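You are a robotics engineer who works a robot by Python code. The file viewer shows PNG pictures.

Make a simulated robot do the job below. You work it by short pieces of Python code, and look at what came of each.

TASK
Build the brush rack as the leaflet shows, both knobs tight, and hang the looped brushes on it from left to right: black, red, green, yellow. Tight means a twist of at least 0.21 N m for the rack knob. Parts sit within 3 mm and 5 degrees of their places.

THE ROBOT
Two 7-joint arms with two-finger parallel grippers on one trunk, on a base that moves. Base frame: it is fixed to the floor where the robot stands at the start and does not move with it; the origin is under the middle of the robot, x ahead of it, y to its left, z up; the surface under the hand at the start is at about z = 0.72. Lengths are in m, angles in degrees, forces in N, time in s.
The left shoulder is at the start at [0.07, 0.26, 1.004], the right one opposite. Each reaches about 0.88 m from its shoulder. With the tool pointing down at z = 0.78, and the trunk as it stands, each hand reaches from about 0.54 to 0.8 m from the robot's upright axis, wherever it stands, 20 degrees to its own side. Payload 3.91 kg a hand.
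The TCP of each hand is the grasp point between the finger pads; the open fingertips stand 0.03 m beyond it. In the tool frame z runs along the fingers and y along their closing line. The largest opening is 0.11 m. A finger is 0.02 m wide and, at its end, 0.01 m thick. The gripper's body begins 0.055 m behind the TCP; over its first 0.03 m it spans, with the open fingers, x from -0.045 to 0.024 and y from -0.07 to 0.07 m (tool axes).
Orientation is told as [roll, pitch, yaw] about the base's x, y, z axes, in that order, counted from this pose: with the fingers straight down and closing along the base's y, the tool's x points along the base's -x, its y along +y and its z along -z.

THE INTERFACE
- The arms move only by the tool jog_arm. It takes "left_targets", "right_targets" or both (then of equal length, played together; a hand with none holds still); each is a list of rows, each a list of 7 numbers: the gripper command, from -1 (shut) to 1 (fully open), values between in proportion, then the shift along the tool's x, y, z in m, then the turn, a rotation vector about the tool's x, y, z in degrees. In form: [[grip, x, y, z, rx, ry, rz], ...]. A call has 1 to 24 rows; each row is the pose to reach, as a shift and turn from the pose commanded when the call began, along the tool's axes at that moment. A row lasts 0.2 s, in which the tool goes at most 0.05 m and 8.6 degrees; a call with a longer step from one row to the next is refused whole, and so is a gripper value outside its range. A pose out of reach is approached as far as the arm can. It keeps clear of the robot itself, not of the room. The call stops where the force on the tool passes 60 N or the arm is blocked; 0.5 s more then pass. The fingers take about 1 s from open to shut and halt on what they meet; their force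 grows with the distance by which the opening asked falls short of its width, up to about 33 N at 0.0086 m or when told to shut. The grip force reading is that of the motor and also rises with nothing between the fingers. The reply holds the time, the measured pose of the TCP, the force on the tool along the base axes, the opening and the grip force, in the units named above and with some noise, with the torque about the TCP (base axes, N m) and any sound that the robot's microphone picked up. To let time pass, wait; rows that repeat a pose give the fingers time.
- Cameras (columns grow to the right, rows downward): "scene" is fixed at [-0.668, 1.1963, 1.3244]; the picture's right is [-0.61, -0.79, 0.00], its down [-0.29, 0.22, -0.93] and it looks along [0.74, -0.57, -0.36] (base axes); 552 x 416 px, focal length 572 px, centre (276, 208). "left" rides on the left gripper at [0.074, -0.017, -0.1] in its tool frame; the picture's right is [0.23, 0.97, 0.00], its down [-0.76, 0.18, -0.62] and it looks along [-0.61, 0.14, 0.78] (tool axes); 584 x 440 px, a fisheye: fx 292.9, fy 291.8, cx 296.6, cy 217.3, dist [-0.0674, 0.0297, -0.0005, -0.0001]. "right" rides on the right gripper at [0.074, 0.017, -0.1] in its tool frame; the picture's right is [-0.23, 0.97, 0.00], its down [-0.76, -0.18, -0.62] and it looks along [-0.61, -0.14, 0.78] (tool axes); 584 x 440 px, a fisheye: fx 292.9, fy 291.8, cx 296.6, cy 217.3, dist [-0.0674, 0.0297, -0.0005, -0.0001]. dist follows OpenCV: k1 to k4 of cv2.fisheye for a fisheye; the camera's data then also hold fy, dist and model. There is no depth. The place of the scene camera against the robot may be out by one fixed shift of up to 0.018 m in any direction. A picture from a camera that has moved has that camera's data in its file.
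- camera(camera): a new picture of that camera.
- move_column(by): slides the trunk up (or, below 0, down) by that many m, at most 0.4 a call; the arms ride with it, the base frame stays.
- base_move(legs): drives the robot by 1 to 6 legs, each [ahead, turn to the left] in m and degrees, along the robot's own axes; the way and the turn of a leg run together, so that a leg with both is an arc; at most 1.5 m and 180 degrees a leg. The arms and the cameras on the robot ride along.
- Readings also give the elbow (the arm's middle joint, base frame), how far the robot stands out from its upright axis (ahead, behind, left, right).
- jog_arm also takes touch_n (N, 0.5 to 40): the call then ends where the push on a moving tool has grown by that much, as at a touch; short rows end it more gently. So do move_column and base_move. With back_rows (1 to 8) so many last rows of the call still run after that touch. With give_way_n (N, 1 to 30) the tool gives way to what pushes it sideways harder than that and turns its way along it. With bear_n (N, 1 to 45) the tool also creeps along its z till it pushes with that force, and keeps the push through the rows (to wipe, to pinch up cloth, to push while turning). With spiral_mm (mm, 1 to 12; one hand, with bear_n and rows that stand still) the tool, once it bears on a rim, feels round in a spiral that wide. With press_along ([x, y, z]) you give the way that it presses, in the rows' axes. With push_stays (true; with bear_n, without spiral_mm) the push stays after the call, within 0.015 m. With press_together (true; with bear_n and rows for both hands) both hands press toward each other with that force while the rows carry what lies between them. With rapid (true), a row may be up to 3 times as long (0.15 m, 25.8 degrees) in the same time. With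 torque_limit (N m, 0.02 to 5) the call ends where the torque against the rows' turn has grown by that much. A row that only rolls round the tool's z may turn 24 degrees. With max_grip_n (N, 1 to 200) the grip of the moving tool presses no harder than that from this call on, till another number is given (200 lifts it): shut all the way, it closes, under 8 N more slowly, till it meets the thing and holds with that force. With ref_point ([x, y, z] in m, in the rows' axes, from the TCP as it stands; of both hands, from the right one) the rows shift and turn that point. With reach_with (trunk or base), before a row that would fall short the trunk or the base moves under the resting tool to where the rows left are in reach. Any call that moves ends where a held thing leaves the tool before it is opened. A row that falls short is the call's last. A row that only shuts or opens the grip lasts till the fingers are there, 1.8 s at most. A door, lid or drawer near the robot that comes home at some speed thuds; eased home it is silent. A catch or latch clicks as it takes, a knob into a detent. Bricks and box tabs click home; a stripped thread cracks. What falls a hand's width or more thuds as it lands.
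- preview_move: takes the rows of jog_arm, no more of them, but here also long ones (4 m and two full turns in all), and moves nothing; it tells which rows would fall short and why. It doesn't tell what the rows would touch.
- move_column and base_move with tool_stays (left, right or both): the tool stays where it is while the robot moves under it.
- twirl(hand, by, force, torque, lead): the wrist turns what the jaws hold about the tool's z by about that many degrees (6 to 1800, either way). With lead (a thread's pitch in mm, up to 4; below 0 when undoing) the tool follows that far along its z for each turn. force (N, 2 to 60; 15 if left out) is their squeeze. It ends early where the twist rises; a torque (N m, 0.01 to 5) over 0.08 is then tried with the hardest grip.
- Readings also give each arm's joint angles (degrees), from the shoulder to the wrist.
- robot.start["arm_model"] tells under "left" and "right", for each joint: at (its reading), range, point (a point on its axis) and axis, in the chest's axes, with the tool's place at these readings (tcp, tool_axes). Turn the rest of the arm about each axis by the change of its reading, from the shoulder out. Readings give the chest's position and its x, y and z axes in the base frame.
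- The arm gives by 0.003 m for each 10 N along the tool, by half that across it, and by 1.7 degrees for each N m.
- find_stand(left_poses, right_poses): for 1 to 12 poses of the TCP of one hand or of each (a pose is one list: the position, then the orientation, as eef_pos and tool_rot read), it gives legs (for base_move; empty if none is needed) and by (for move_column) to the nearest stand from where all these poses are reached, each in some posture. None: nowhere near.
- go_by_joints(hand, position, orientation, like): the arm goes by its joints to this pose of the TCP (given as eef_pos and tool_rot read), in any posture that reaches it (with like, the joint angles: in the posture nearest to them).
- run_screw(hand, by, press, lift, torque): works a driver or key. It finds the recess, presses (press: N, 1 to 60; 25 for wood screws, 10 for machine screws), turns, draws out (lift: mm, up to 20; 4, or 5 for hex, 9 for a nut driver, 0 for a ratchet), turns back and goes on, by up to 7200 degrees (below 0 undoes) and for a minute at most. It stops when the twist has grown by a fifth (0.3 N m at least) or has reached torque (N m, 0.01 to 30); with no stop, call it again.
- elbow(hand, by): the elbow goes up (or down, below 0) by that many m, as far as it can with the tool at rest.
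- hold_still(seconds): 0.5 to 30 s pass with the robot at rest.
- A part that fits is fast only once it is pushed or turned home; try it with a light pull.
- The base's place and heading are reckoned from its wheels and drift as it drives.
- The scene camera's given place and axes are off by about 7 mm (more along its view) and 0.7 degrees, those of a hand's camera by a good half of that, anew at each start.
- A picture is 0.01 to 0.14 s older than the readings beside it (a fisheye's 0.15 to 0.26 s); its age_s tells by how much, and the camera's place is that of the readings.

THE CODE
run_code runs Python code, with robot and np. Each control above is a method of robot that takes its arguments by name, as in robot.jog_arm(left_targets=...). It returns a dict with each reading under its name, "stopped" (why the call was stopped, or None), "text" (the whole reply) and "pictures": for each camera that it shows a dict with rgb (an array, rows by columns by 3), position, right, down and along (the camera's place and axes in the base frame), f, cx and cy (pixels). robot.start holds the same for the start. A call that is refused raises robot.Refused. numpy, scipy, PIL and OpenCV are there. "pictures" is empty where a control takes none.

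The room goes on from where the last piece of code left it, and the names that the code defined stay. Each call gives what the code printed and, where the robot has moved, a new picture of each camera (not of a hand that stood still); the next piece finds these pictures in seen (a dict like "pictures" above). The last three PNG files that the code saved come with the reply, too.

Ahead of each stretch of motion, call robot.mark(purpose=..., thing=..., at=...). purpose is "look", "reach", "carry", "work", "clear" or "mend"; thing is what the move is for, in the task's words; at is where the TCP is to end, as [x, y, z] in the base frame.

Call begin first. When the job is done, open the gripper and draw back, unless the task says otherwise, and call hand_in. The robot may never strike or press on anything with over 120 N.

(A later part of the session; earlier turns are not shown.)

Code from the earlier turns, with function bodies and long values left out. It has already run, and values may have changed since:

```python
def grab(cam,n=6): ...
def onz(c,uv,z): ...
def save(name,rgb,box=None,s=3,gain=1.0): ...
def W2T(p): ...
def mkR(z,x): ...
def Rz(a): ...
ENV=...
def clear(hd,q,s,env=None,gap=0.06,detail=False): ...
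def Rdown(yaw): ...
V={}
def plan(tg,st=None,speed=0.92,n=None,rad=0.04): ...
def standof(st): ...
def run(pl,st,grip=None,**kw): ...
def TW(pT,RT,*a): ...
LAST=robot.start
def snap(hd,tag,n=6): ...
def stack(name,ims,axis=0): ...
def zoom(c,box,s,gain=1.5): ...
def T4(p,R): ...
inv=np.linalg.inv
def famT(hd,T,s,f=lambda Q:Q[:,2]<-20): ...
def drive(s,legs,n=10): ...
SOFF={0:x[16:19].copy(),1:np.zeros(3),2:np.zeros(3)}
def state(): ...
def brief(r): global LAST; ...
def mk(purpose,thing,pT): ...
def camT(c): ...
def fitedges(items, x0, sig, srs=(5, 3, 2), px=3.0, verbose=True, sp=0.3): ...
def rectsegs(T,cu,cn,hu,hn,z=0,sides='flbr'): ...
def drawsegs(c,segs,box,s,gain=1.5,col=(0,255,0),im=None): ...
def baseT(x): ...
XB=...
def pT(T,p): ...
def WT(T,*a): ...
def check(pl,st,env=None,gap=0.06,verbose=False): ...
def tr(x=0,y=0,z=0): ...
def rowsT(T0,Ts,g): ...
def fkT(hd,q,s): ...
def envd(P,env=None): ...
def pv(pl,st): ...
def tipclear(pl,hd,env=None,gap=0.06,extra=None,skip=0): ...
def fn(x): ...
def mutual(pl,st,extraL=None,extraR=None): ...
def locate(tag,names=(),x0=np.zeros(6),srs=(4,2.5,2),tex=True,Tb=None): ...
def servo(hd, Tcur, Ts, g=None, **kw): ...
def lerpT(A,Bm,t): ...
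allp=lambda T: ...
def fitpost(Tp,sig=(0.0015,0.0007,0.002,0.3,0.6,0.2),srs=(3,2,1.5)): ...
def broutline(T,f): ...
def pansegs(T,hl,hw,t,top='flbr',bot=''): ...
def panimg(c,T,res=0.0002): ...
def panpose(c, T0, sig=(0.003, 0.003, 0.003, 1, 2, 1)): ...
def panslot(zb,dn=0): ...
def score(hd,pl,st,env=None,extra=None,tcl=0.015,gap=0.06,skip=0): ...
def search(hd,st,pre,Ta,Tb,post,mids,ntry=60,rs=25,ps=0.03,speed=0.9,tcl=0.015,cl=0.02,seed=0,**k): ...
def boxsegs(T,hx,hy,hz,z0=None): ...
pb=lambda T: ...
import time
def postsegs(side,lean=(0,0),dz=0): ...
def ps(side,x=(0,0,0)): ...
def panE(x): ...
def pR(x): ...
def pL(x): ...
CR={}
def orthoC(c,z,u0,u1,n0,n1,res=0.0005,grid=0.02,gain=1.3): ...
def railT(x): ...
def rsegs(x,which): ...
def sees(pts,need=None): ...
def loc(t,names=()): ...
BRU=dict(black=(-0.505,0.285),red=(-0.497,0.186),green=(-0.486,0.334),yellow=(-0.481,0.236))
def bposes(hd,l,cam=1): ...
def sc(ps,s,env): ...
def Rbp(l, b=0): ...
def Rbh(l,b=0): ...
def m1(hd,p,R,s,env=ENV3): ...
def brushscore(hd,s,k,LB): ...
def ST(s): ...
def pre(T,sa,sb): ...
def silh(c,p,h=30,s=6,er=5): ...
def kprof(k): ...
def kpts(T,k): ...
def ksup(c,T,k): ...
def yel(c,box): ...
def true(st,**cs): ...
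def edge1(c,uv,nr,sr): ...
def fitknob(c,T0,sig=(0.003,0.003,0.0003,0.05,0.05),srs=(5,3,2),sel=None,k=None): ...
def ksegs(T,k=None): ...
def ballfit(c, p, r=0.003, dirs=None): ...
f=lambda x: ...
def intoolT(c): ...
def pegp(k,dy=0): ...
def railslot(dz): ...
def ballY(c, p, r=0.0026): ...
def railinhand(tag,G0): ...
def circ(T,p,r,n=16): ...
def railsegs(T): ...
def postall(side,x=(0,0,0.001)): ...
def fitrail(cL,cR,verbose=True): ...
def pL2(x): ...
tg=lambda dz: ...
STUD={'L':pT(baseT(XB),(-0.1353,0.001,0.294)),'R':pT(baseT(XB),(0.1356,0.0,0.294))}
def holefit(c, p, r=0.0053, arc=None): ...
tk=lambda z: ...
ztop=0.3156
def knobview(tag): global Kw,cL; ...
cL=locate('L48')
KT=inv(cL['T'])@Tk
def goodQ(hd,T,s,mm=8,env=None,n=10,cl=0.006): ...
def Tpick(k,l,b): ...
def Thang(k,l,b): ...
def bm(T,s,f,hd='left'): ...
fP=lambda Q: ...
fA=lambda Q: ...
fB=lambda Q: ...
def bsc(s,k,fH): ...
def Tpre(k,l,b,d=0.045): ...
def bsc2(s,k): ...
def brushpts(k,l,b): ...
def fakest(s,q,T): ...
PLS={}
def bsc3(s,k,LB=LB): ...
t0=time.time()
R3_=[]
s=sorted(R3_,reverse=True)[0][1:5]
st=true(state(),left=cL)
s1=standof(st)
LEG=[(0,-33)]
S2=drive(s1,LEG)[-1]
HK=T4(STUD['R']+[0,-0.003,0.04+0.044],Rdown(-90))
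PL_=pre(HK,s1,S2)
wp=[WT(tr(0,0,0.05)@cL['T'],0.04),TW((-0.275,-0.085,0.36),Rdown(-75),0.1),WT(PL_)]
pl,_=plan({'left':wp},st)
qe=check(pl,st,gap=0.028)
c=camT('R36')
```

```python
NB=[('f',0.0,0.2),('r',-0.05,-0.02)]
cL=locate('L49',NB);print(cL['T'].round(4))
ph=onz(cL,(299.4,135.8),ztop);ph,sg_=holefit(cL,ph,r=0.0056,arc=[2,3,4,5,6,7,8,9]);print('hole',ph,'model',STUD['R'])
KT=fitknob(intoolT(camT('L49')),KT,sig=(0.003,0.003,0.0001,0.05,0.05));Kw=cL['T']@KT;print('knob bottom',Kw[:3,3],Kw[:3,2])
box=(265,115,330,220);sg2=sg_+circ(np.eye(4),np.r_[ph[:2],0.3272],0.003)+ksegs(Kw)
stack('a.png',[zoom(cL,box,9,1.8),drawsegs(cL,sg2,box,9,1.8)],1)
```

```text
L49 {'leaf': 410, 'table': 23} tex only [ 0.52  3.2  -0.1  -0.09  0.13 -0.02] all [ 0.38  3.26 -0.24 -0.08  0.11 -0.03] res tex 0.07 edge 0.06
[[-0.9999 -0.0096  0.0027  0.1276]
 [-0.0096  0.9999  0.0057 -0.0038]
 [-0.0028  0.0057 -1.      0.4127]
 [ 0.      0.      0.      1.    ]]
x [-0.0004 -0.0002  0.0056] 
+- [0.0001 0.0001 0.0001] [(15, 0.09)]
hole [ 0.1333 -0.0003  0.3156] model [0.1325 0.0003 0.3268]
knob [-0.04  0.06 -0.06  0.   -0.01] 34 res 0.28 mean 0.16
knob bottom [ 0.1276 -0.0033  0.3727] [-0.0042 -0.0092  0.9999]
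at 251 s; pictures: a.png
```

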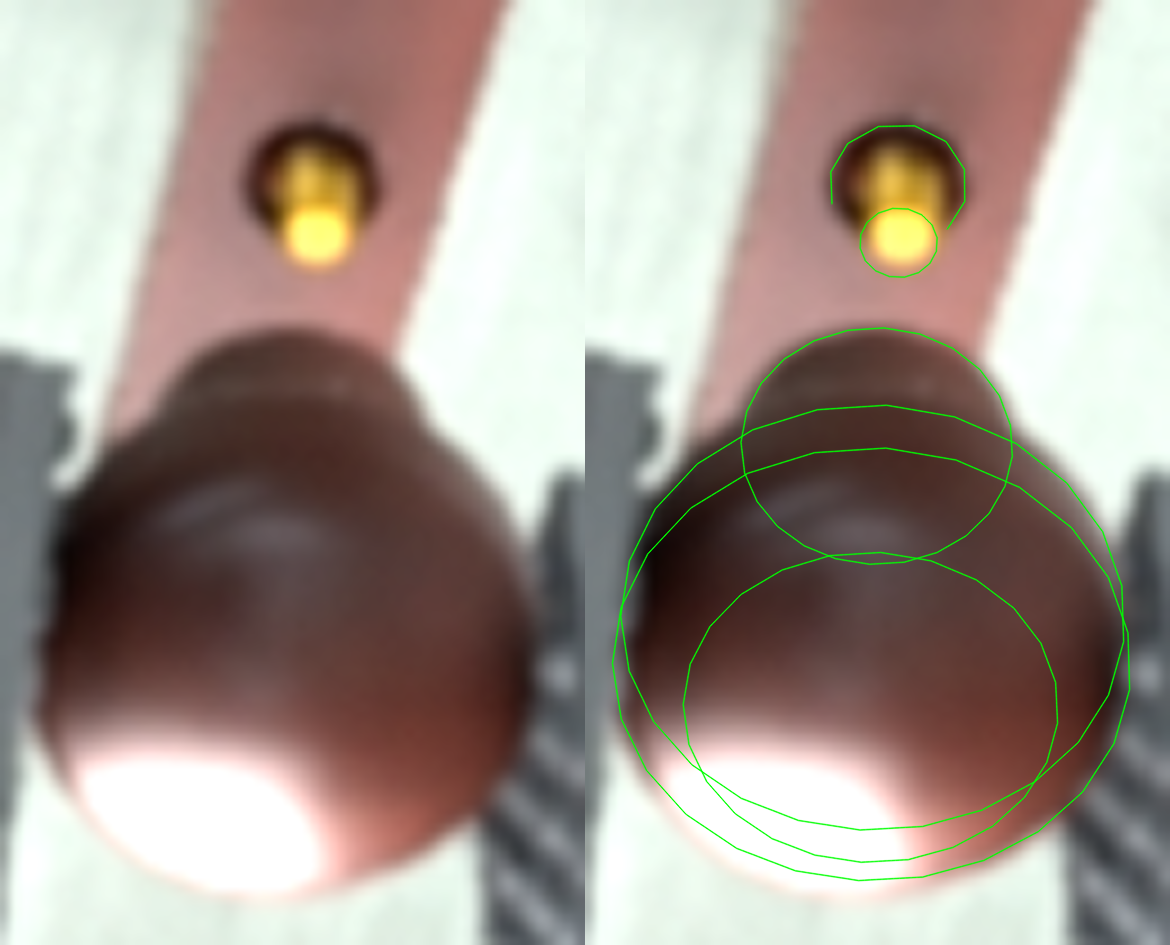

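```python
Tc=cL['T'];Gk=inv(KT);stud=np.array([0.1328,-0.0001])
tk=lambda z:T4([*stud,z+0.04],Rdown(-90))@tr(-KT[0,3],-KT[1,3],0)
Ts=[lerpT(Tc,tk(0.35),0.35),tk(0.35),tk(0.338),tk(0.332),tk(0.3305),tk(0.3305)]
t_=robot.preview_move(left_targets=rowsT(Tc,Ts,-1))['text'];print(t_)
mk('carry','second rack knob',tk(0.321)[:3,3]);z42=LAST['left_eef_pos'][2];zk=Kw[2,3]
if t_.strip()=='every row is in reach':r=servo('left',Tc,Ts)
def knobview(tag):
    global cL,Kw
    snap('left',tag);cL=locate(tag,NB)
    Kw=cL['T']@KT;print('knob bottom',Kw[:3,3],'by reading',zk+LAST['left_eef_pos'][2]-z42)
    S8=grab('scene',10);save('b.png',S8['rgb'],(365,70,425,140),12,1.6);box=(265,125,330,220)
    stack('a.png',[zoom(cL,box,9,2.0),drawsegs(cL,circ(np.eye(4),(0.1333,-0.0003,ztop),0.0058)+ksegs(Kw),box,9,2.0)],1)
knobview('L50')
```

```text
every row is in reach
t=251.9 stopped=None
  L T[0.1319 0.0025 0.3704] gap 0.0264 gf 33.0 F[-0.4 -0.6  0.2] M[0.   0.01 0.  ] q[ 129.    4. -120.   86.  -67.   40.  102.]
  R T[ 0.4373 -0.2077  0.3898] gap 0.0404 gf 0.0 F[ 0.9 -1.  -0.9] M[0.01 0.02 0.  ] q[ 133.   58. -112.  116.  -61.   34.   84.] 
  chest z 1.160 []
L50 {'leaf': 381, 'table': 16} tex only [ 0.09  3.54  0.09 -0.18  0.11 -0.05] all [ 0.06  3.64  0.02 -0.19  0.11 -0.05] res tex 0.07 edge 0.08
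knob bottom [ 0.133  -0.0005  0.3306] by reading 0.3303143176245247
at 252 s; pictures: scene, left, b.png, a.png
```

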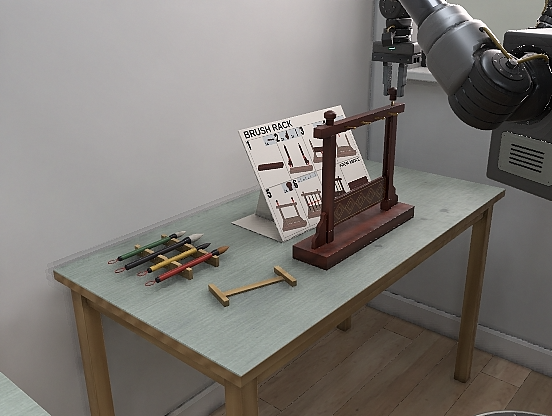

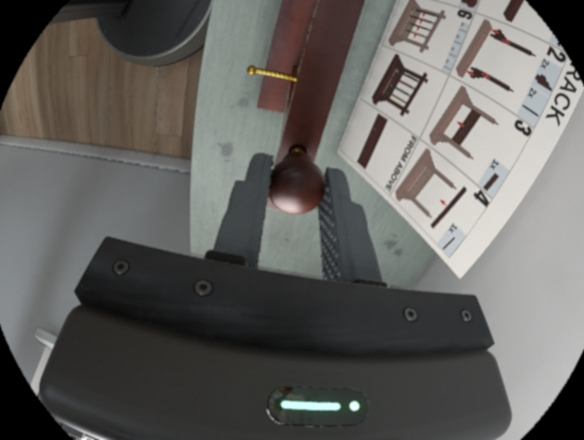

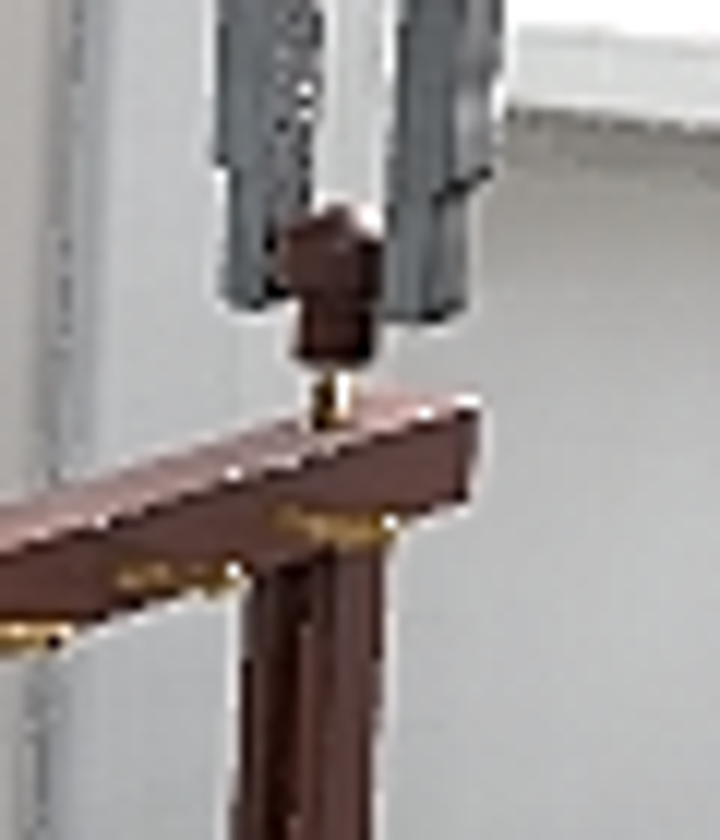

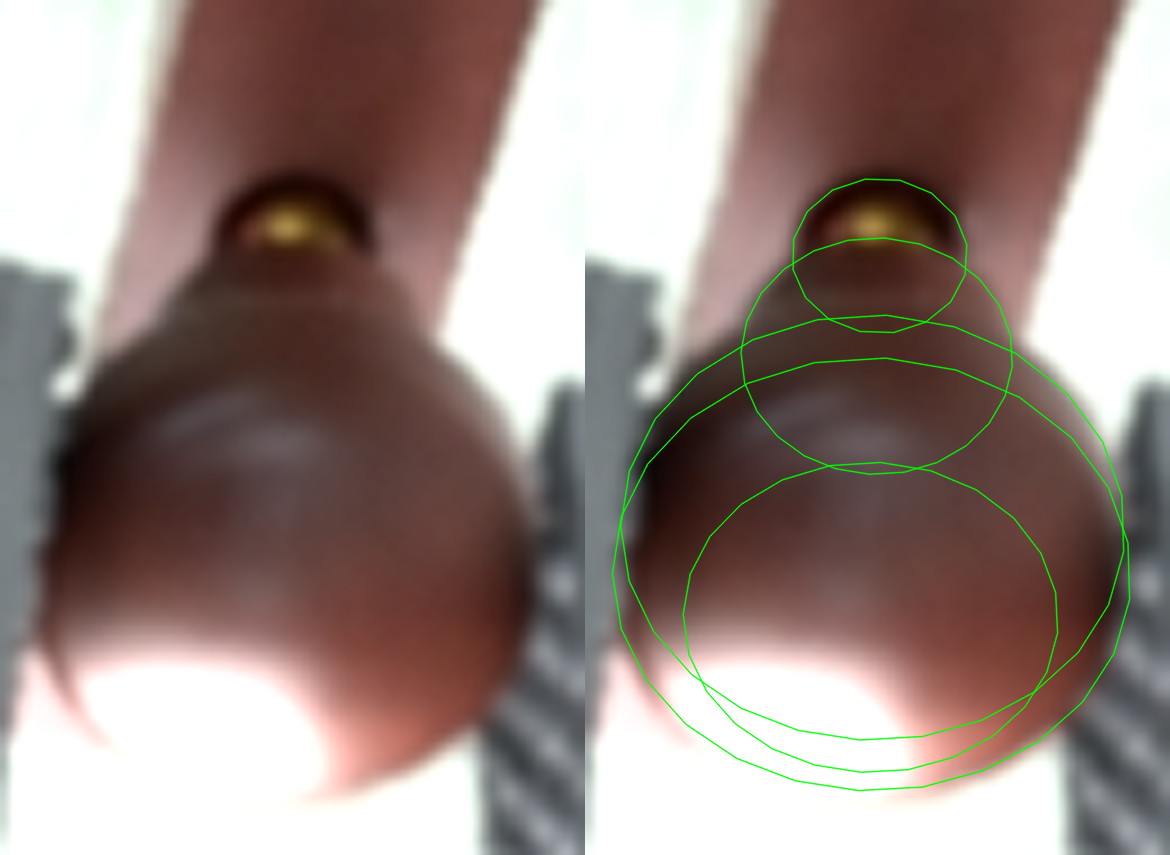

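```python
Tc=cL['T'];T1=tr(-0.0001,0.0003,0)@Tc
Ts=[tr(0,0,-d)@T1 for d in np.arange(1,13)*0.00115]
r=servo('left',Tc,Ts,touch_n=4);knobview('L51')
if 0.3185<Kw[2,3]<0.3225 and r['stopped']:
    mk('work','second rack knob',tk(0.3157)[:3,3])
    r=robot.twirl(hand='left',by=1800,force=15,torque=0.28,lead=1.0);brief(r)
    snap('left','L52');S8=grab('scene',10);save('b.png',S8['rgb'],(365,70,425,140),12,1.6)
```

```text
t=254.9 stopped=stopped in row 12 (left hand): the force on the tool changed by as much as was asked; the commanded pose now lies on the row's line, as far along as the tool got
  L T[0.1322 0.0022 0.3612] gap 0.0264 gf 33.4 F[-0.2  0.5  0.3] M[-0.05 -0.01  0.  ] q[ 128.    4. -120.   86.  -67.   40.  102.]
  R T[ 0.4371 -0.2077  0.3898] gap 0.0404 gf 0.0 F[-1.  -1.2  0.3] M[0.02 0.02 0.01] q[ 133.   58. -112.  116.  -61.   34.   84.] 
  chest z 1.160 []
L51 {'leaf': 382, 'table': 13} tex only [-0.65  2.56  0.62 -0.09 -0.03 -0.01] all [-0.74  2.61  0.51 -0.09 -0.04 -0.03] res tex 0.07 edge 0.09
knob bottom [ 0.1328 -0.0008  0.3199] by reading 0.3211143176245246
t=315.1 stopped=None
  L T[0.1313 0.0028 0.357 ] gap 0.0415 gf 0.0 F[-0.2  0.1 -0.4] M[ 0.02 -0.    0.  ] q[ 130.    3. -125.   88.  -60.   42. -165.]
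  R T[ 0.4372 -0.2076  0.3898] gap 0.0404 gf 0.0 F[-0.  -0.6  0.4] M[0.   0.01 0.  ] q[ 133.   58. -112.  116.  -61.   34.   84.] 
  chest z 1.160 ['fingers rolled: 1170.0', 'strokes: 7']
at 315 s; pictures: scene, left, a.png, b.png
```

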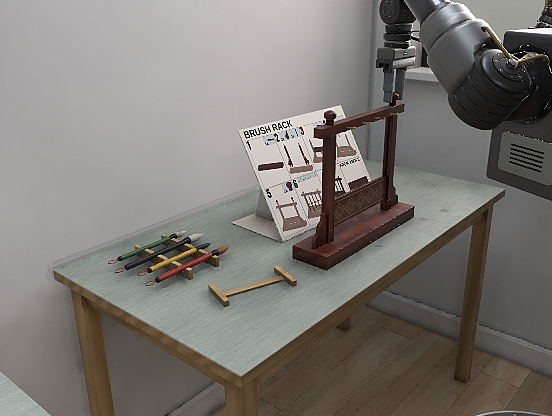

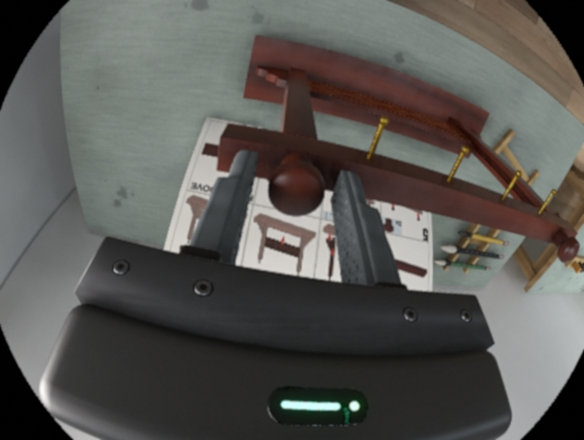

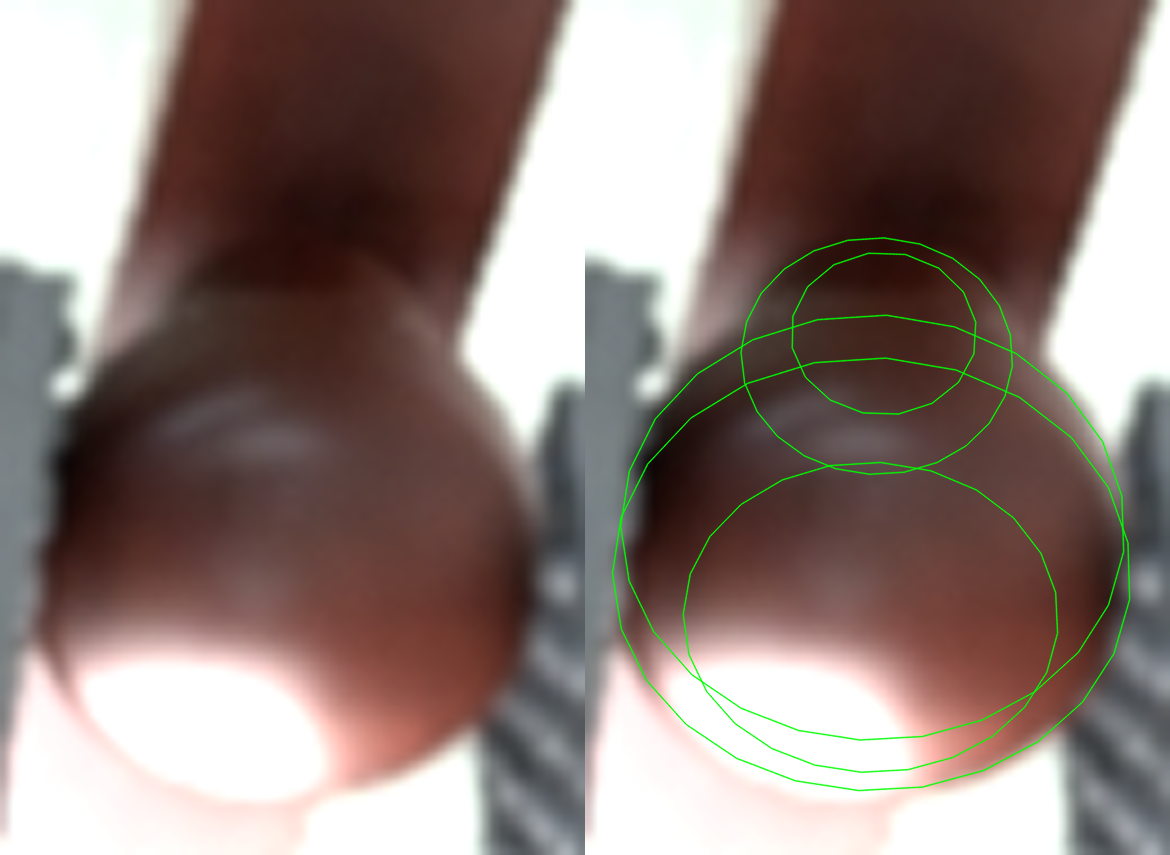

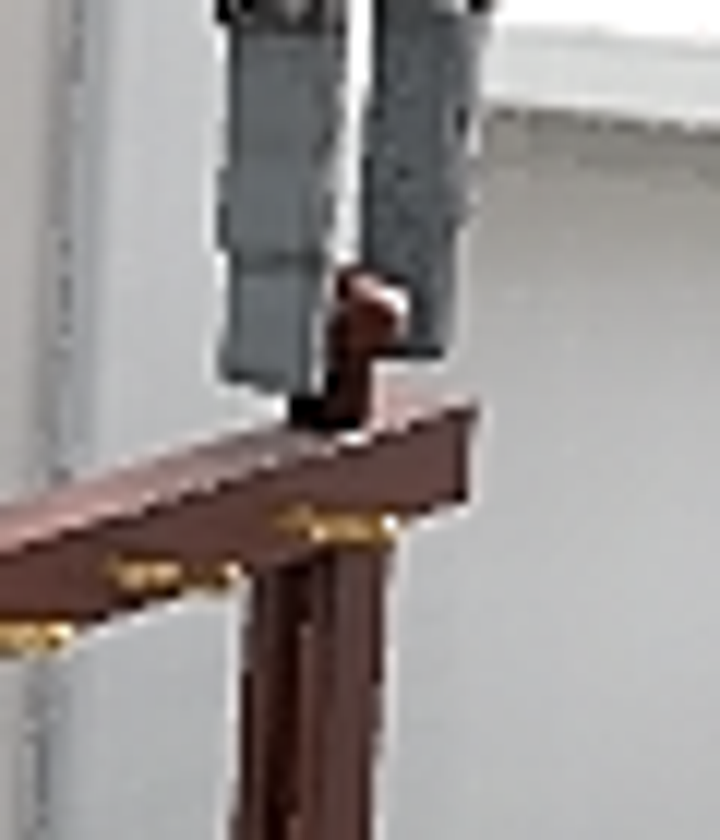

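```python
mk('work','second rack knob',tk(0.3157)[:3,3])
r=robot.twirl(hand='left',by=1080,force=15,torque=0.28,lead=1.0);brief(r)
snap('left','L53');S8=grab('scene',10);save('b.png',S8['rgb'],(310,70,425,150),9,1.6);save('a.png',V['L53']['rgb'],s=2,gain=1.5)
```

```text
t=351.9 stopped=the twist at the wrist rose to the torque asked for
  L T[0.1316 0.0031 0.3579] gap 0.0413 gf 0.0 F[ 0.1 -0.5 -0.5] M[-0.02 -0.03 -0.02] q[ 127.    4. -118.   85.  -69.   38. -110.]
  R T[ 0.4371 -0.2076  0.3898] gap 0.0404 gf 0.0 F[ 0.1 -0.5  0.2] M[-0.02 -0.02  0.01] q[ 133.   58. -112.  116.  -61.   34.   84.] 
  chest z 1.160 ['fingers rolled: 261.0', 'strokes: 4', 'stopped: the twist at the wrist rose to the torque asked for']
at 352 s; pictures: scene, left, b.png, a.png
```

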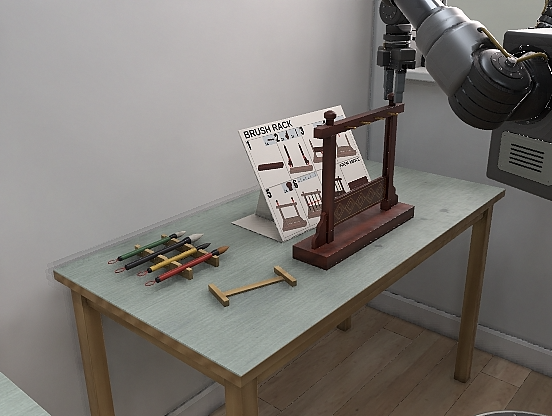

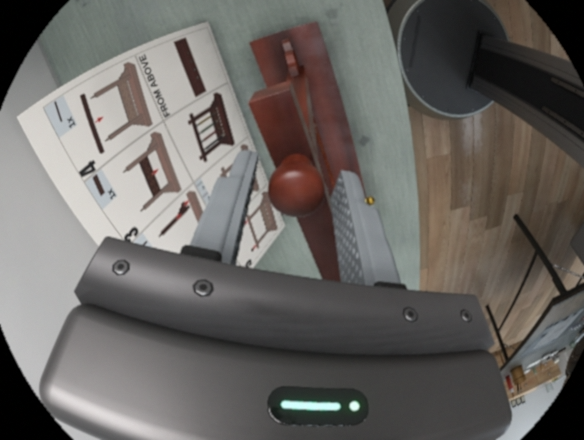

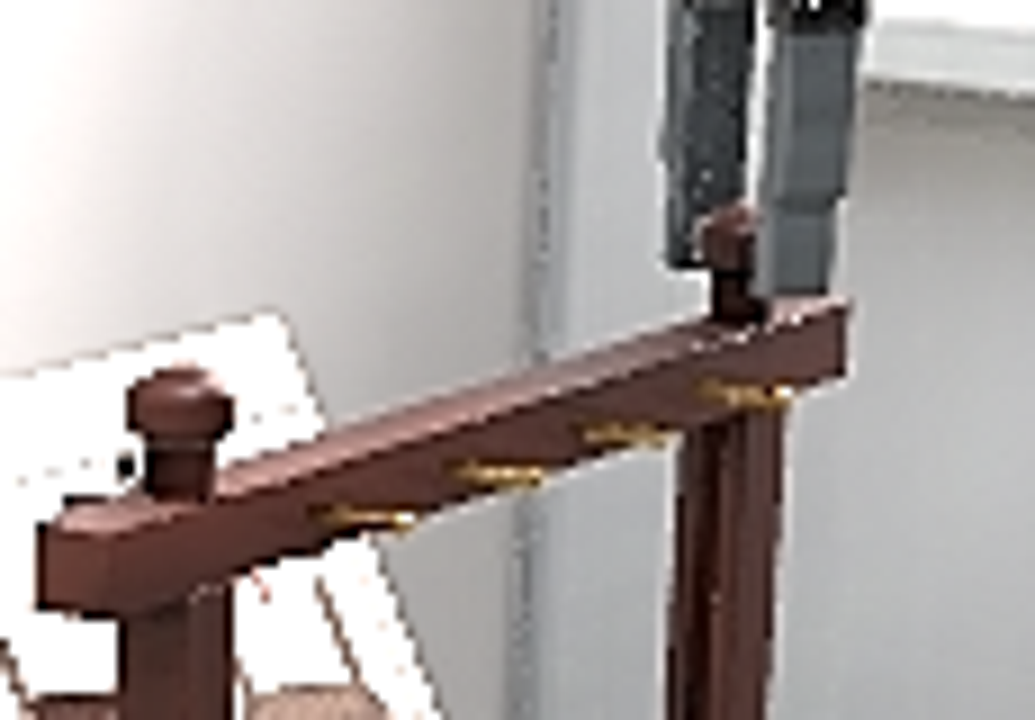

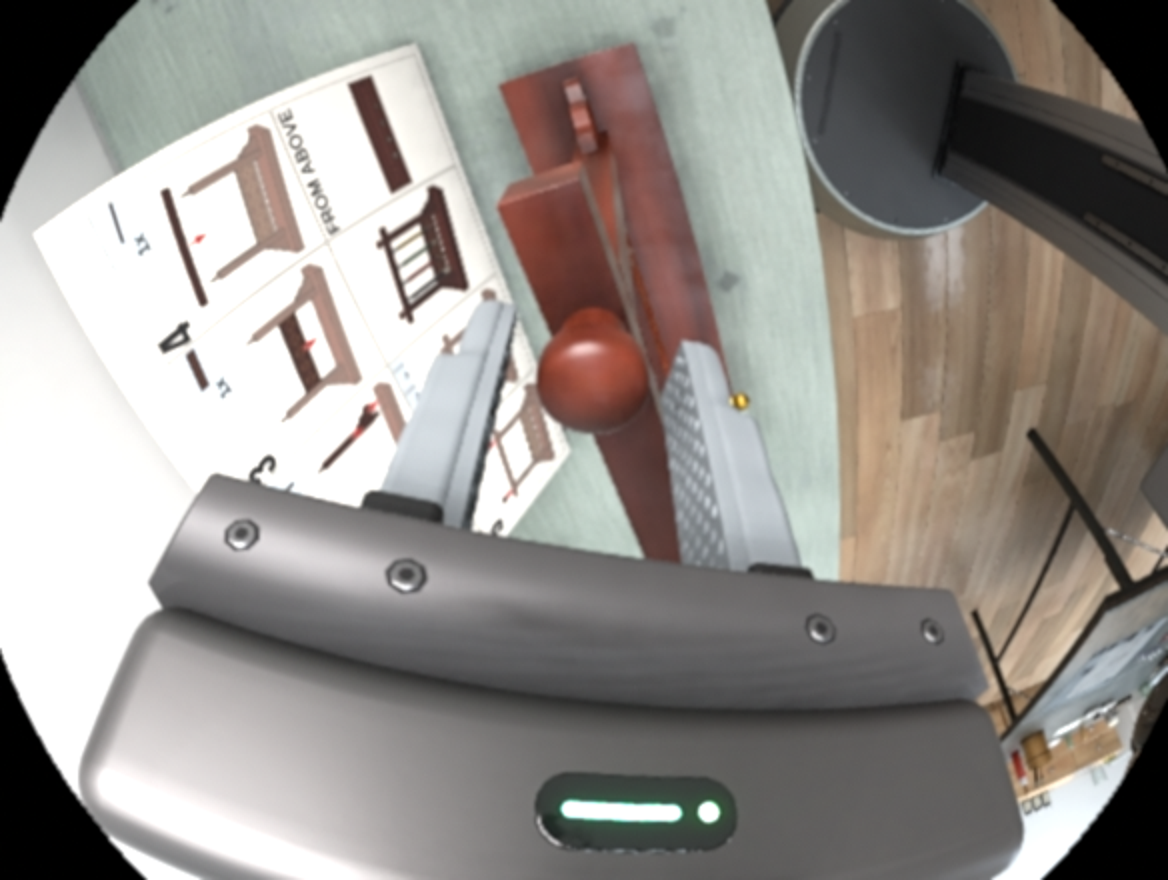

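```python
cL=locate('L53',[('f',-0.05,0.2),('r',-0.05,0.05),('b',0.17,0.2)]);print(cL['T'].round(4))
Kw=fitknob(cL,tr(0.1328,-0.0002,0.3157),sig=(0.0005,0.0005,0.003,0.05,0.05));print(Kw[:3,3])
box=(230,10,390,240);stack('a.png',[zoom(cL,box,4,1.6),drawsegs(cL,railsegs(railslot(0.0008))+ksegs(Kw)+rectsegs(baseT(XB),0,0,XB[4],XB[5]),box,4,1.6)],1)
c52=locate('L52',[('f',-0.2,0.2),('r',-0.05,0.05)]);Kw=fitknob(c52,tr(0.1328,-0.0002,0.3157),sig=(0.0005,0.0005,0.003,0.05,0.05));print(Kw[:3,3])
box=(200,90,584,290);stack('b.png',[drawsegs(c52,railsegs(railslot(0.0008))+ksegs(Kw)+ksegs(tr(-0.138,0.0036,0.3157)),box,4,1.8)])
ENV['knobR']=((0.1328,0.0,0.331),(0.014,0.014,0.016),None)
```

```text
L53 {'leaf': 215, 'table': 9} tex only [-3.19  5.07  0.78  0.1   0.13  0.07] all [-3.54  5.01  0.69  0.11  0.1   0.03] res tex 0.10 edge 0.09
[[ 0.8525 -0.5225 -0.0145  0.1353]
 [-0.5226 -0.8526  0.0031 -0.0009]
 [-0.014   0.0049 -0.9999  0.357 ]
 [ 0.      0.      0.      1.    ]]
knob [ 0.01  0.2  -0.16 -0.01 -0.  ] 43 res 0.17 mean 0.01
[0.1328 0.     0.3155]
L52 {'leaf': 29, 'table': 399} tex only [-1.48  4.17  0.34  0.07 -0.    0.02] all [-1.58  4.    0.44  0.08 -0.01  0.01] res tex 0.07 edge 0.10
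knob [ 0.26  0.45  1.42 -0.   -0.01] 37 res 0.26 mean 0.00
[0.1331 0.0002 0.3171]
at 352 s; pictures: a.png, b.png
```

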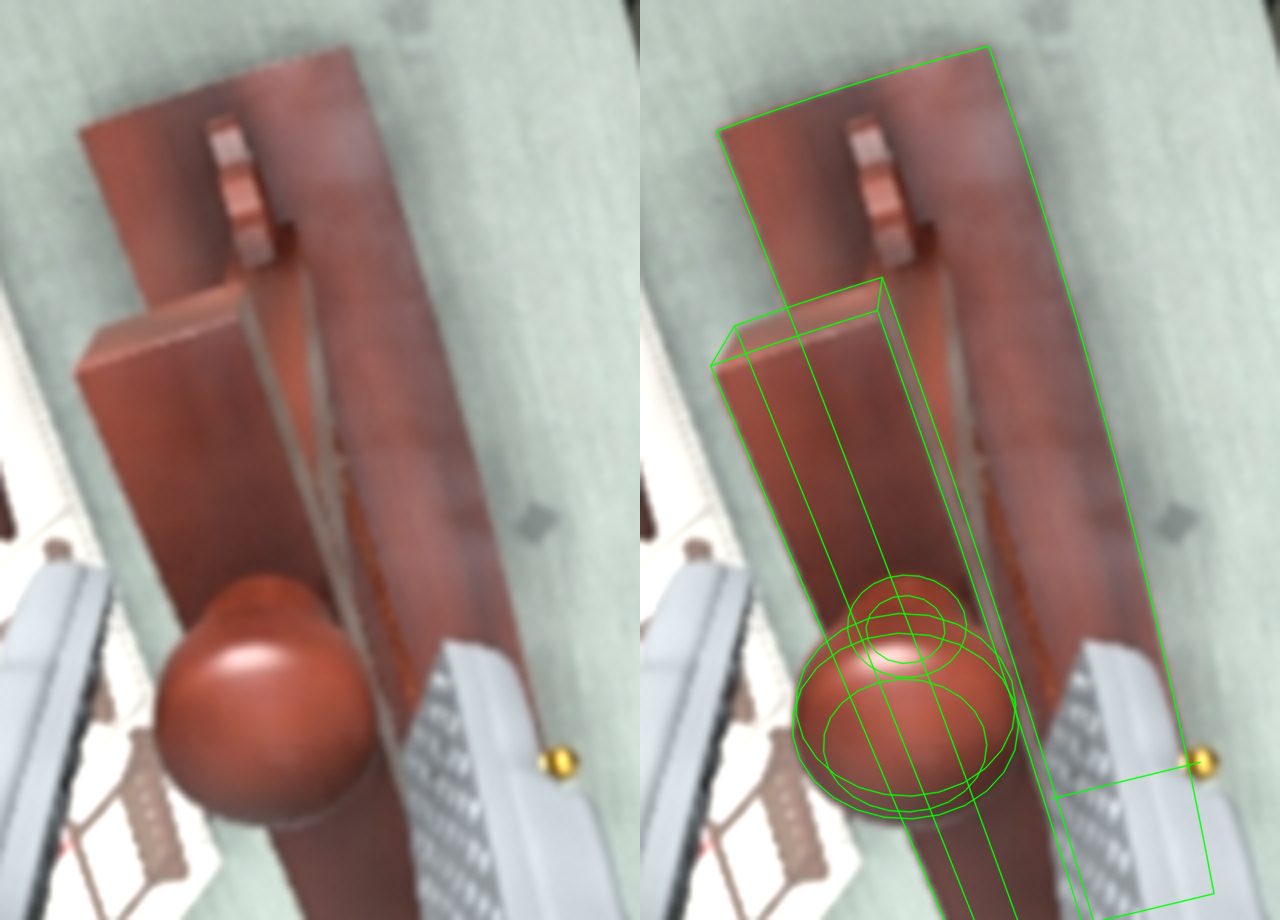

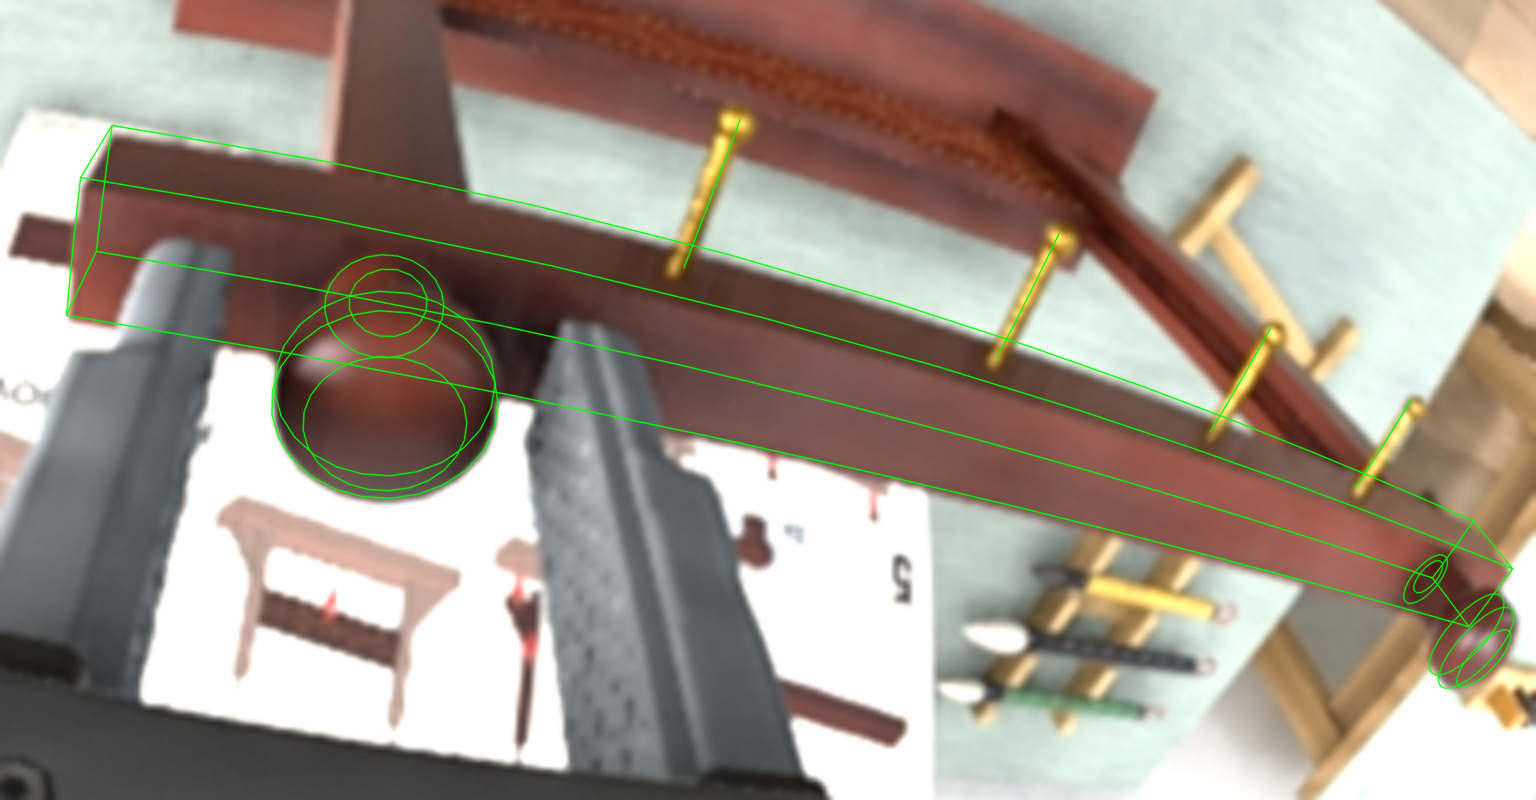

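```python
CR['L52']=c52
for t in('L45','L42','L39'):CR[t]=loc(t)
def bsegs(x,u0,u1,c):
    # silhouette of a cylinder along u: x = n at u=-0.45, slope, z, radius
    out=[]
    a=np.array([u0,x[0]+x[1]*(u0+0.45),x[2]]);b=np.array([u1,x[0]+x[1]*(u1+0.45),x[2]]);d=(b-a)/np.linalg.norm(b-a);v=np.cross(d,a-c['position']);v/=np.linalg.norm(v)
    return [(a+v*x[3],b+v*x[3]),(a-v*x[3],b-v*x[3])]
BX={}
for k,(u0,n0) in dict(black=(-0.51,0.285),red=(-0.505,0.186),green=(-0.495,0.334),yellow=(-0.49,0.236)).items():
    it=[(CR[t],(lambda x,c=CR[t]:bsegs(x,u0,-0.455,c)+bsegs(x,-0.42,-0.385,c)),True) for t in('L2','R20','R21')]
    BX[k]=fitedges(it,[n0,-0.015,0.023,0.006],[0.003,0.02,0.004,0.001],srs=(2.5,2,1.5))
stack('a.png',[orthoC(CR[t],0.0225,-0.57,-0.47,0.165,0.36,0.0002,0.01) for t in('L2','L0','R20')],1)
```

```text
L45 {'leaf': 267, 'table': 75} tex only [-1.07  4.33 -0.77  0.12  0.03  0.03] all [-1.07  4.33 -0.77  0.12  0.03  0.03] res tex 0.07 edge -1.00
L42 {'leaf': 200, 'table': 189} tex only [ 1.62  2.79 -0.66  0.05  0.05 -0.1 ] all [ 1.62  2.79 -0.66  0.05  0.05 -0.1 ] res tex 0.06 edge -1.00
L39 {'leaf': 130, 'table': 191} tex only [ 1.56  2.18 -0.27  0.09 -0.01 -0.15] all [ 1.56  2.18 -0.27  0.09 -0.01 -0.15] res tex 0.06 edge -1.00
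x [ 0.2876 -0.012   0.0207  0.0062] 
+- [0.0002 0.0027 0.0002 0.0001] [(23, 0.16), (23, 0.09), (23, 0.08)]
x [ 0.1873 -0.0181  0.0201  0.006 ] 
+- [0.0001 0.0025 0.0002 0.0001] [(27, 0.07), (17, 0.09), (16, 0.09)]
x [ 0.3368 -0.022   0.0198  0.0057] 
+- [0.0003 0.0039 0.0003 0.0001] [(13, 0.24), (16, 0.08), (17, 0.07)]
x [ 0.2379 -0.0136  0.0203  0.0052] 
+- [0.0002 0.0034 0.0003 0.0001] [(17, 0.17), (14, 0.08), (15, 0.08)]
at 352 s; pictures: a.png
```

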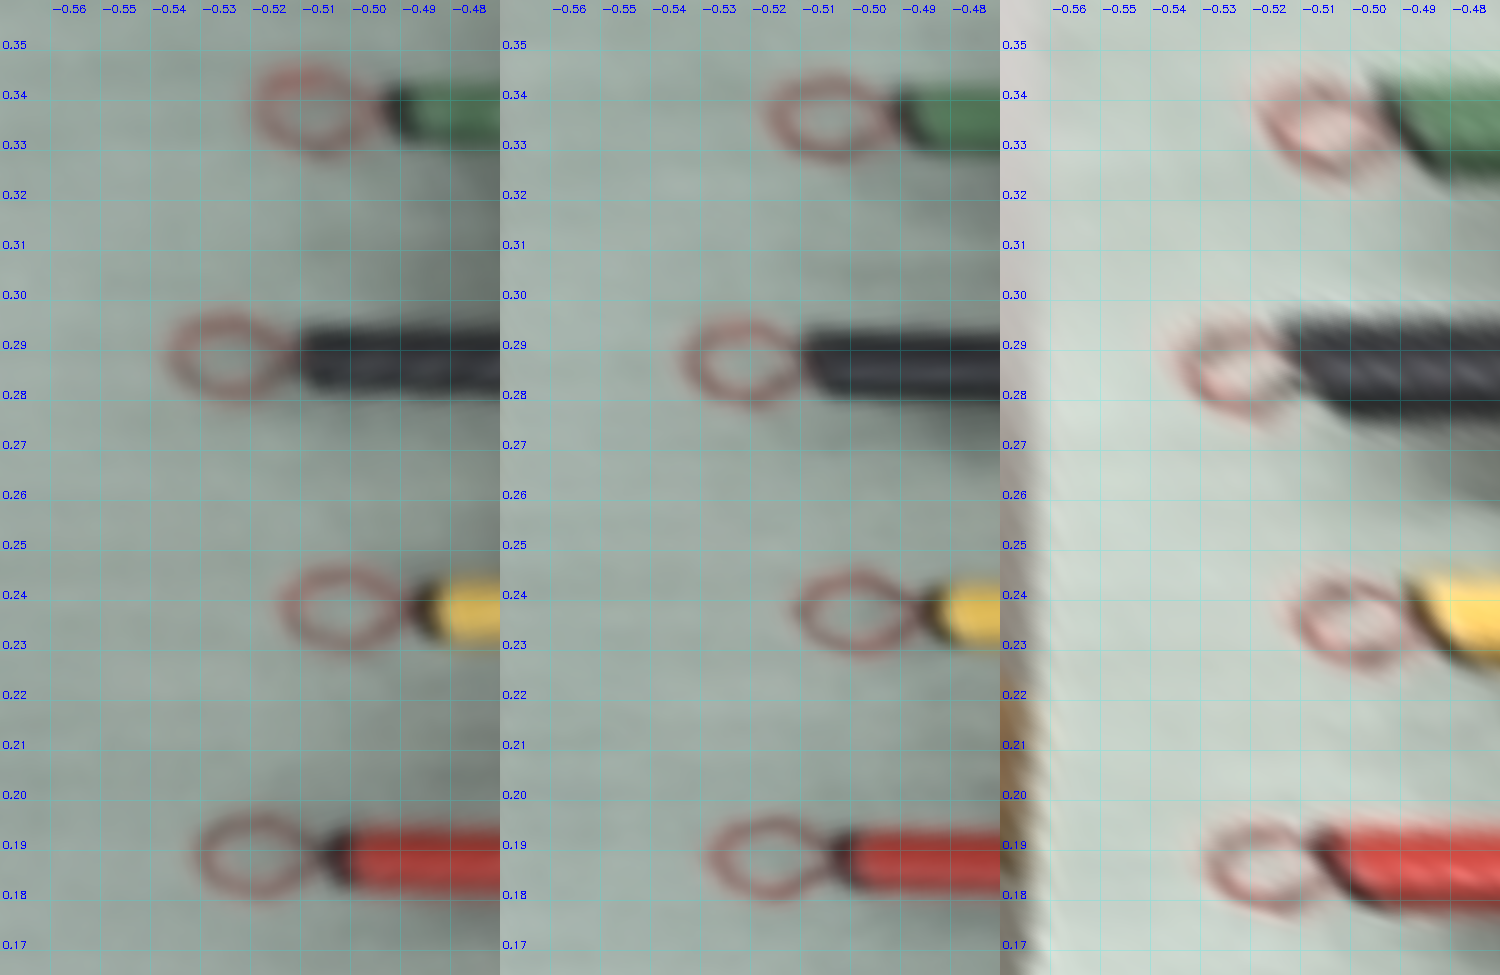

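```python
LOOPU=dict(black=-0.5360,red=-0.5300,green=-0.5190,yellow=-0.5130);TIPU=dict(black=-0.292,red=-0.301,green=-0.307,yellow=-0.312);PK_=dict(black=0,red=1,green=2,yellow=3)
DG=0.034;DZ=0.022
def Tbrush(k):
    # brush frame: origin at the loop's middle, x towards the loop's far end, z up as it lies
    x=BX[k];return T4([LOOPU[k],x[0]+x[1]*(LOOPU[k]+0.45),x[2]],Rz(180+np.degrees(x[1])))
def Gb(l,b):
    R=Rz(180)@Rbp(l,b);return T4(np.array([-DG,0,0])-DZ*R[:,2],R)
def peg(k,dy=0):return pT(railslot(0.0008),pegp(PK_[k],dy))
def Tloop(k,psi=0,dy=0.011,dz=0):
    # loop frame on the peg: x up, z towards the robot
    return T4(peg(k,dy)+[0,0,dz],Rz(-psi+XB[2])@mkR((0,-1,0),(0,0,1)))
Tpick=lambda k,l,b:Tbrush(k)@Gb(l,b)
Thang=lambda k,l,b,psi=0:Tloop(k,psi)@Gb(l,b)
Tpre=lambda k,l,b,psi=0:Tloop(k,psi,-0.02)@Gb(l,b)
print(Tpick('black',20,10).round(3),Thang('black',20,10,10).round(3))
LB=[(28,3),(24,10),(20,18),(15,28),(15,10)]
def bsc4(s,k,LB=LB,psis=(15,)):
    b_=(-1,None)
    for l,b in LB:
        a0=bm(Tpick(k,l,b),s,fP)[0]
        for psi in psis:
            if a0<=b_[0]:continue
            a=min(a0,bm(Tpre(k,l,b,psi),s,fB)[0])
            if a<=b_[0]:continue
            a=min(a,bm(Thang(k,l,b,psi),s,fB)[0])
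            if a>b_[0]:b_=(a,(l,b,psi))
    return b_
ENVb={k:v for k,v in ENV.items() if k not in('brushes',)}
t0=time.time();R4_=[]
for u in(-0.45,-0.39,-0.33,-0.27,-0.21):
  for n in(-0.6,-0.56,-0.52,-0.48):
    for h in(-50,-40,-30,-20):
      for z in(1.04,1.10,1.16,1.22,1.28):
        s=(u,n,h,z);o=[]
        for k in('green','black','yellow','red'):
            o.append(bsc4(s,k))
            if o[-1][0]<7:break
        else:R4_.append((min([a[0] for a in o]),*s,[(round(a[0]),a[1]) for a in o]))
print(time.time()-t0)
for r_ in sorted(R4_,reverse=True)[:24]:print(round(r_[0]),r_[1:])
```

```text
[[-0.984  0.011  0.178 -0.506]
 [ 0.071  0.94   0.335  0.281]
 [-0.163  0.342 -0.925  0.041]
 [ 0.     0.     0.     1.   ]] [[ 0.088  0.862  0.5   -0.107]
 [ 0.15  -0.508  0.848 -0.042]
 [ 0.985 -0.    -0.174  0.275]
 [ 0.     0.     0.     1.   ]]
44.59254312515259
23 (-0.45, -0.6, -40, 1.1, [(31, (24, 10, 15)), (24, (28, 3, 15)), (23, (24, 10, 15)), (30, (28, 3, 15))])
22 (-0.45, -0.6, -40, 1.04, [(30, (24, 10, 15)), (25, (28, 3, 15)), (22, (24, 10, 15)), (25, (28, 3, 15))])
19 (-0.39, -0.6, -40, 1.16, [(25, (24, 10, 15)), (19, (24, 10, 15)), (30, (24, 10, 15)), (23, (24, 10, 15))])
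18 (-0.45, -0.56, -40, 1.04, [(24, (24, 10, 15)), (18, (28, 3, 15)), (20, (24, 10, 15)), (21, (28, 3, 15))])
17 (-0.45, -0.56, -40, 1.1, [(27, (24, 10, 15)), (17, (28, 3, 15)), (20, (24, 10, 15)), (23, (28, 3, 15))])
17 (-0.45, -0.56, -40, 1.22, [(25, (20, 18, 15)), (17, (24, 10, 15)), (17, (24, 10, 15)), (23, (24, 10, 15))])
17 (-0.45, -0.6, -50, 1.1, [(25, (24, 10, 15)), (17, (28, 3, 15)), (34, (24, 10, 15)), (22, (28, 3, 15))])
17 (-0.39, -0.6, -40, 1.1, [(26, (24, 10, 15)), (17, (24, 10, 15)), (31, (24, 10, 15)), (24, (28, 3, 15))])
16 (-0.45, -0.56, -40, 1.16, [(27, (24, 10, 15)), (16, (28, 3, 15)), (19, (24, 10, 15)), (23, (28, 3, 15))])
16 (-0.45, -0.6, -50, 1.22, [(27, (24, 10, 15)), (16, (20, 18, 15)), (34, (24, 10, 15)), (22, (24, 10, 15))])
16 (-0.45, -0.6, -50, 1.16, [(26, (24, 10, 15)), (16, (24, 10, 15)), (35, (24, 10, 15)), (21, (28, 3, 15))])
16 (-0.39, -0.56, -30, 1.1, [(24, (24, 10, 15)), (21, (28, 3, 15)), (16, (24, 10, 15)), (26, (28, 3, 15))])
15 (-0.39, -0.56, -30, 1.04, [(23, (24, 10, 15)), (20, (28, 3, 15)), (15, (24, 10, 15)), (25, (28, 3, 15))])
15 (-0.45, -0.6, -50, 1.04, [(22, (24, 10, 15)), (15, (28, 3, 15)), (26, (24, 10, 15)), (20, (28, 3, 15))])
15 (-0.39, -0.6, -40, 1.04, [(24, (24, 10, 15)), (15, (24, 10, 15)), (30, (24, 10, 15)), (25, (28, 3, 15))])
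15 (-0.39, -0.56, -30, 1.16, [(23, (24, 10, 15)), (20, (24, 10, 15)), (15, (24, 10, 15)), (24, (24, 10, 15))])
15 (-0.33, -0.56, -30, 1.16, [(24, (24, 10, 15)), (15, (24, 10, 15)), (23, (24, 10, 15)), (20, (24, 10, 15))])
14 (-0.45, -0.6, -40, 1.16, [(14, (24, 10, 15)), (23, (24, 10, 15)), (22, (24, 10, 15)), (28, (24, 10, 15))])
13 (-0.39, -0.52, -30, 1.1, [(21, (24, 10, 15)), (14, (28, 3, 15)), (13, (24, 10, 15)), (19, (28, 3, 15))])
13 (-0.39, -0.6, -50, 1.22, [(22, (24, 10, 15)), (13, (20, 18, 15)), (29, (24, 10, 15)), (16, (20, 18, 15))])
12 (-0.39, -0.52, -30, 1.04, [(20, (24, 10, 15)), (14, (28, 3, 15)), (12, (24, 10, 15)), (19, (28, 3, 15))])
12 (-0.45, -0.56, -50, 1.28, [(25, (24, 10, 15)), (12, (20, 18, 15)), (28, (20, 18, 15)), (18, (20, 18, 15))])
12 (-0.39, -0.52, -30, 1.16, [(20, (24, 10, 15)), (12, (24, 10, 15)), (12, (24, 10, 15)), (19, (28, 3, 15))])
12 (-0.39, -0.56, -40, 1.22, [(23, (24, 10, 15)), (12, (20, 18, 15)), (25, (20, 18, 15)), (17, (24, 10, 15))])
at 352 s; pictures: none, as the robot has not moved
```

```python
S3=(-0.40,-0.59,-36,1.16);LAM,BET=24,10
def blen(k):return TIPU[k]-LOOPU[k]
def brushpts(k,Gk):
    Gi=inv(Gk);return [pT(Gi,(-d,0,0)) for d in np.linspace(-0.013,blen(k),14)]
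def benv(lying=(),hung=()):
    E={k:v for k,v in ENV.items() if k!='brushes'}
    E['brest']=((-0.404,0.262,0.012),(0.046,0.1,0.012),None)
    for k in lying:E['b'+k]=((0.5*(TIPU[k]+LOOPU[k]-0.013),BX[k][0],0.02),(blen(k)/2+0.0065,0.0075,0.0075),None)
    for k in hung:E['h'+k]=(peg(k,0.011)-[0,0,blen(k)/2+0.005],(0.008,0.008,blen(k)/2+0.005),None)
    return E
ORD=['black','red','green','yellow'];t0=time.time()
for i,k in enumerate(ORD):
    E=benv(ORD[i+1:],ORD[:i]);psi=12 if i<2 else 6
    Tp=Tpick(k,LAM,BET);qp=bm(Tp,S3,fP)[1];Th=Tpre(k,LAM,BET,psi);mh,qh=bm(Th,S3,fB);print(k,qp.round(0),qh.round(0),round(mh))
    stf=fakest(S3,qp,Tp);Tl=tr(0,-0.003,0.04)@Tp
    pl=search('left',stf,[Tl],Tl,tr(-0.01,-0.02,0)@Th,[Th],[((-0.43,0.08,0.2),0.33),((0.5*(-0.42+Th[0,3]),-0.10,0.285),0.72)],ntry=40,rs=12,ps=0.02,env=E,extra=brushpts(k,Gb(LAM,BET)),gap=0.012,skip=2,tcl=0.019)
    if pl:PLS[k]=pl;check(pl,stf,gap=0.012,env=E,verbose=(k=='black'))
print(time.time()-t0)
```

```text
black [  76.   53. -103.   54.  -41.   -0.   38.] [  87.   20. -111.  119.   -2.  -98.  -68.] 17
no path
red [  76.   64. -103.   86.  -41.  -18.   50.] [  84.   14. -106.  108.   -1.  -93.  -74.] 22
no path
green [  78.   38. -127.   26.  -29.   24.   48.] [  80.    4. -100.   91.    1.  -93.  -80.] 22
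no path
yellow [  77.   57. -103.   71.  -41.  -11.   46.] [ 78.  -5. -98.  75.   5. -85. -86.] 18
{'mm': np.float64(0.046), 'mx': np.float64(15.928), 'cl': np.float64(0.046), 'tc': np.float64(0.017), 'n': np.int64(22), 'q': array([  97.451,  -22.205, -120.623,   62.475,  -69.135,  -58.746,    6.22 ]), 'me': np.float64(0.795)} [[  0.03   0.02   0.01 -27.48   5.41  11.07]
 [  0.01   0.     0.03 -24.11   2.13 -12.68]]
left rows 22 min margin 0 max step 16 clear 0.046 rail/23 row 9 bad [] end q [  97.  -22. -121.   62.  -69.  -59.    6.]
46.97588777542114
at 352 s; pictures: none, as the robot has not moved
```

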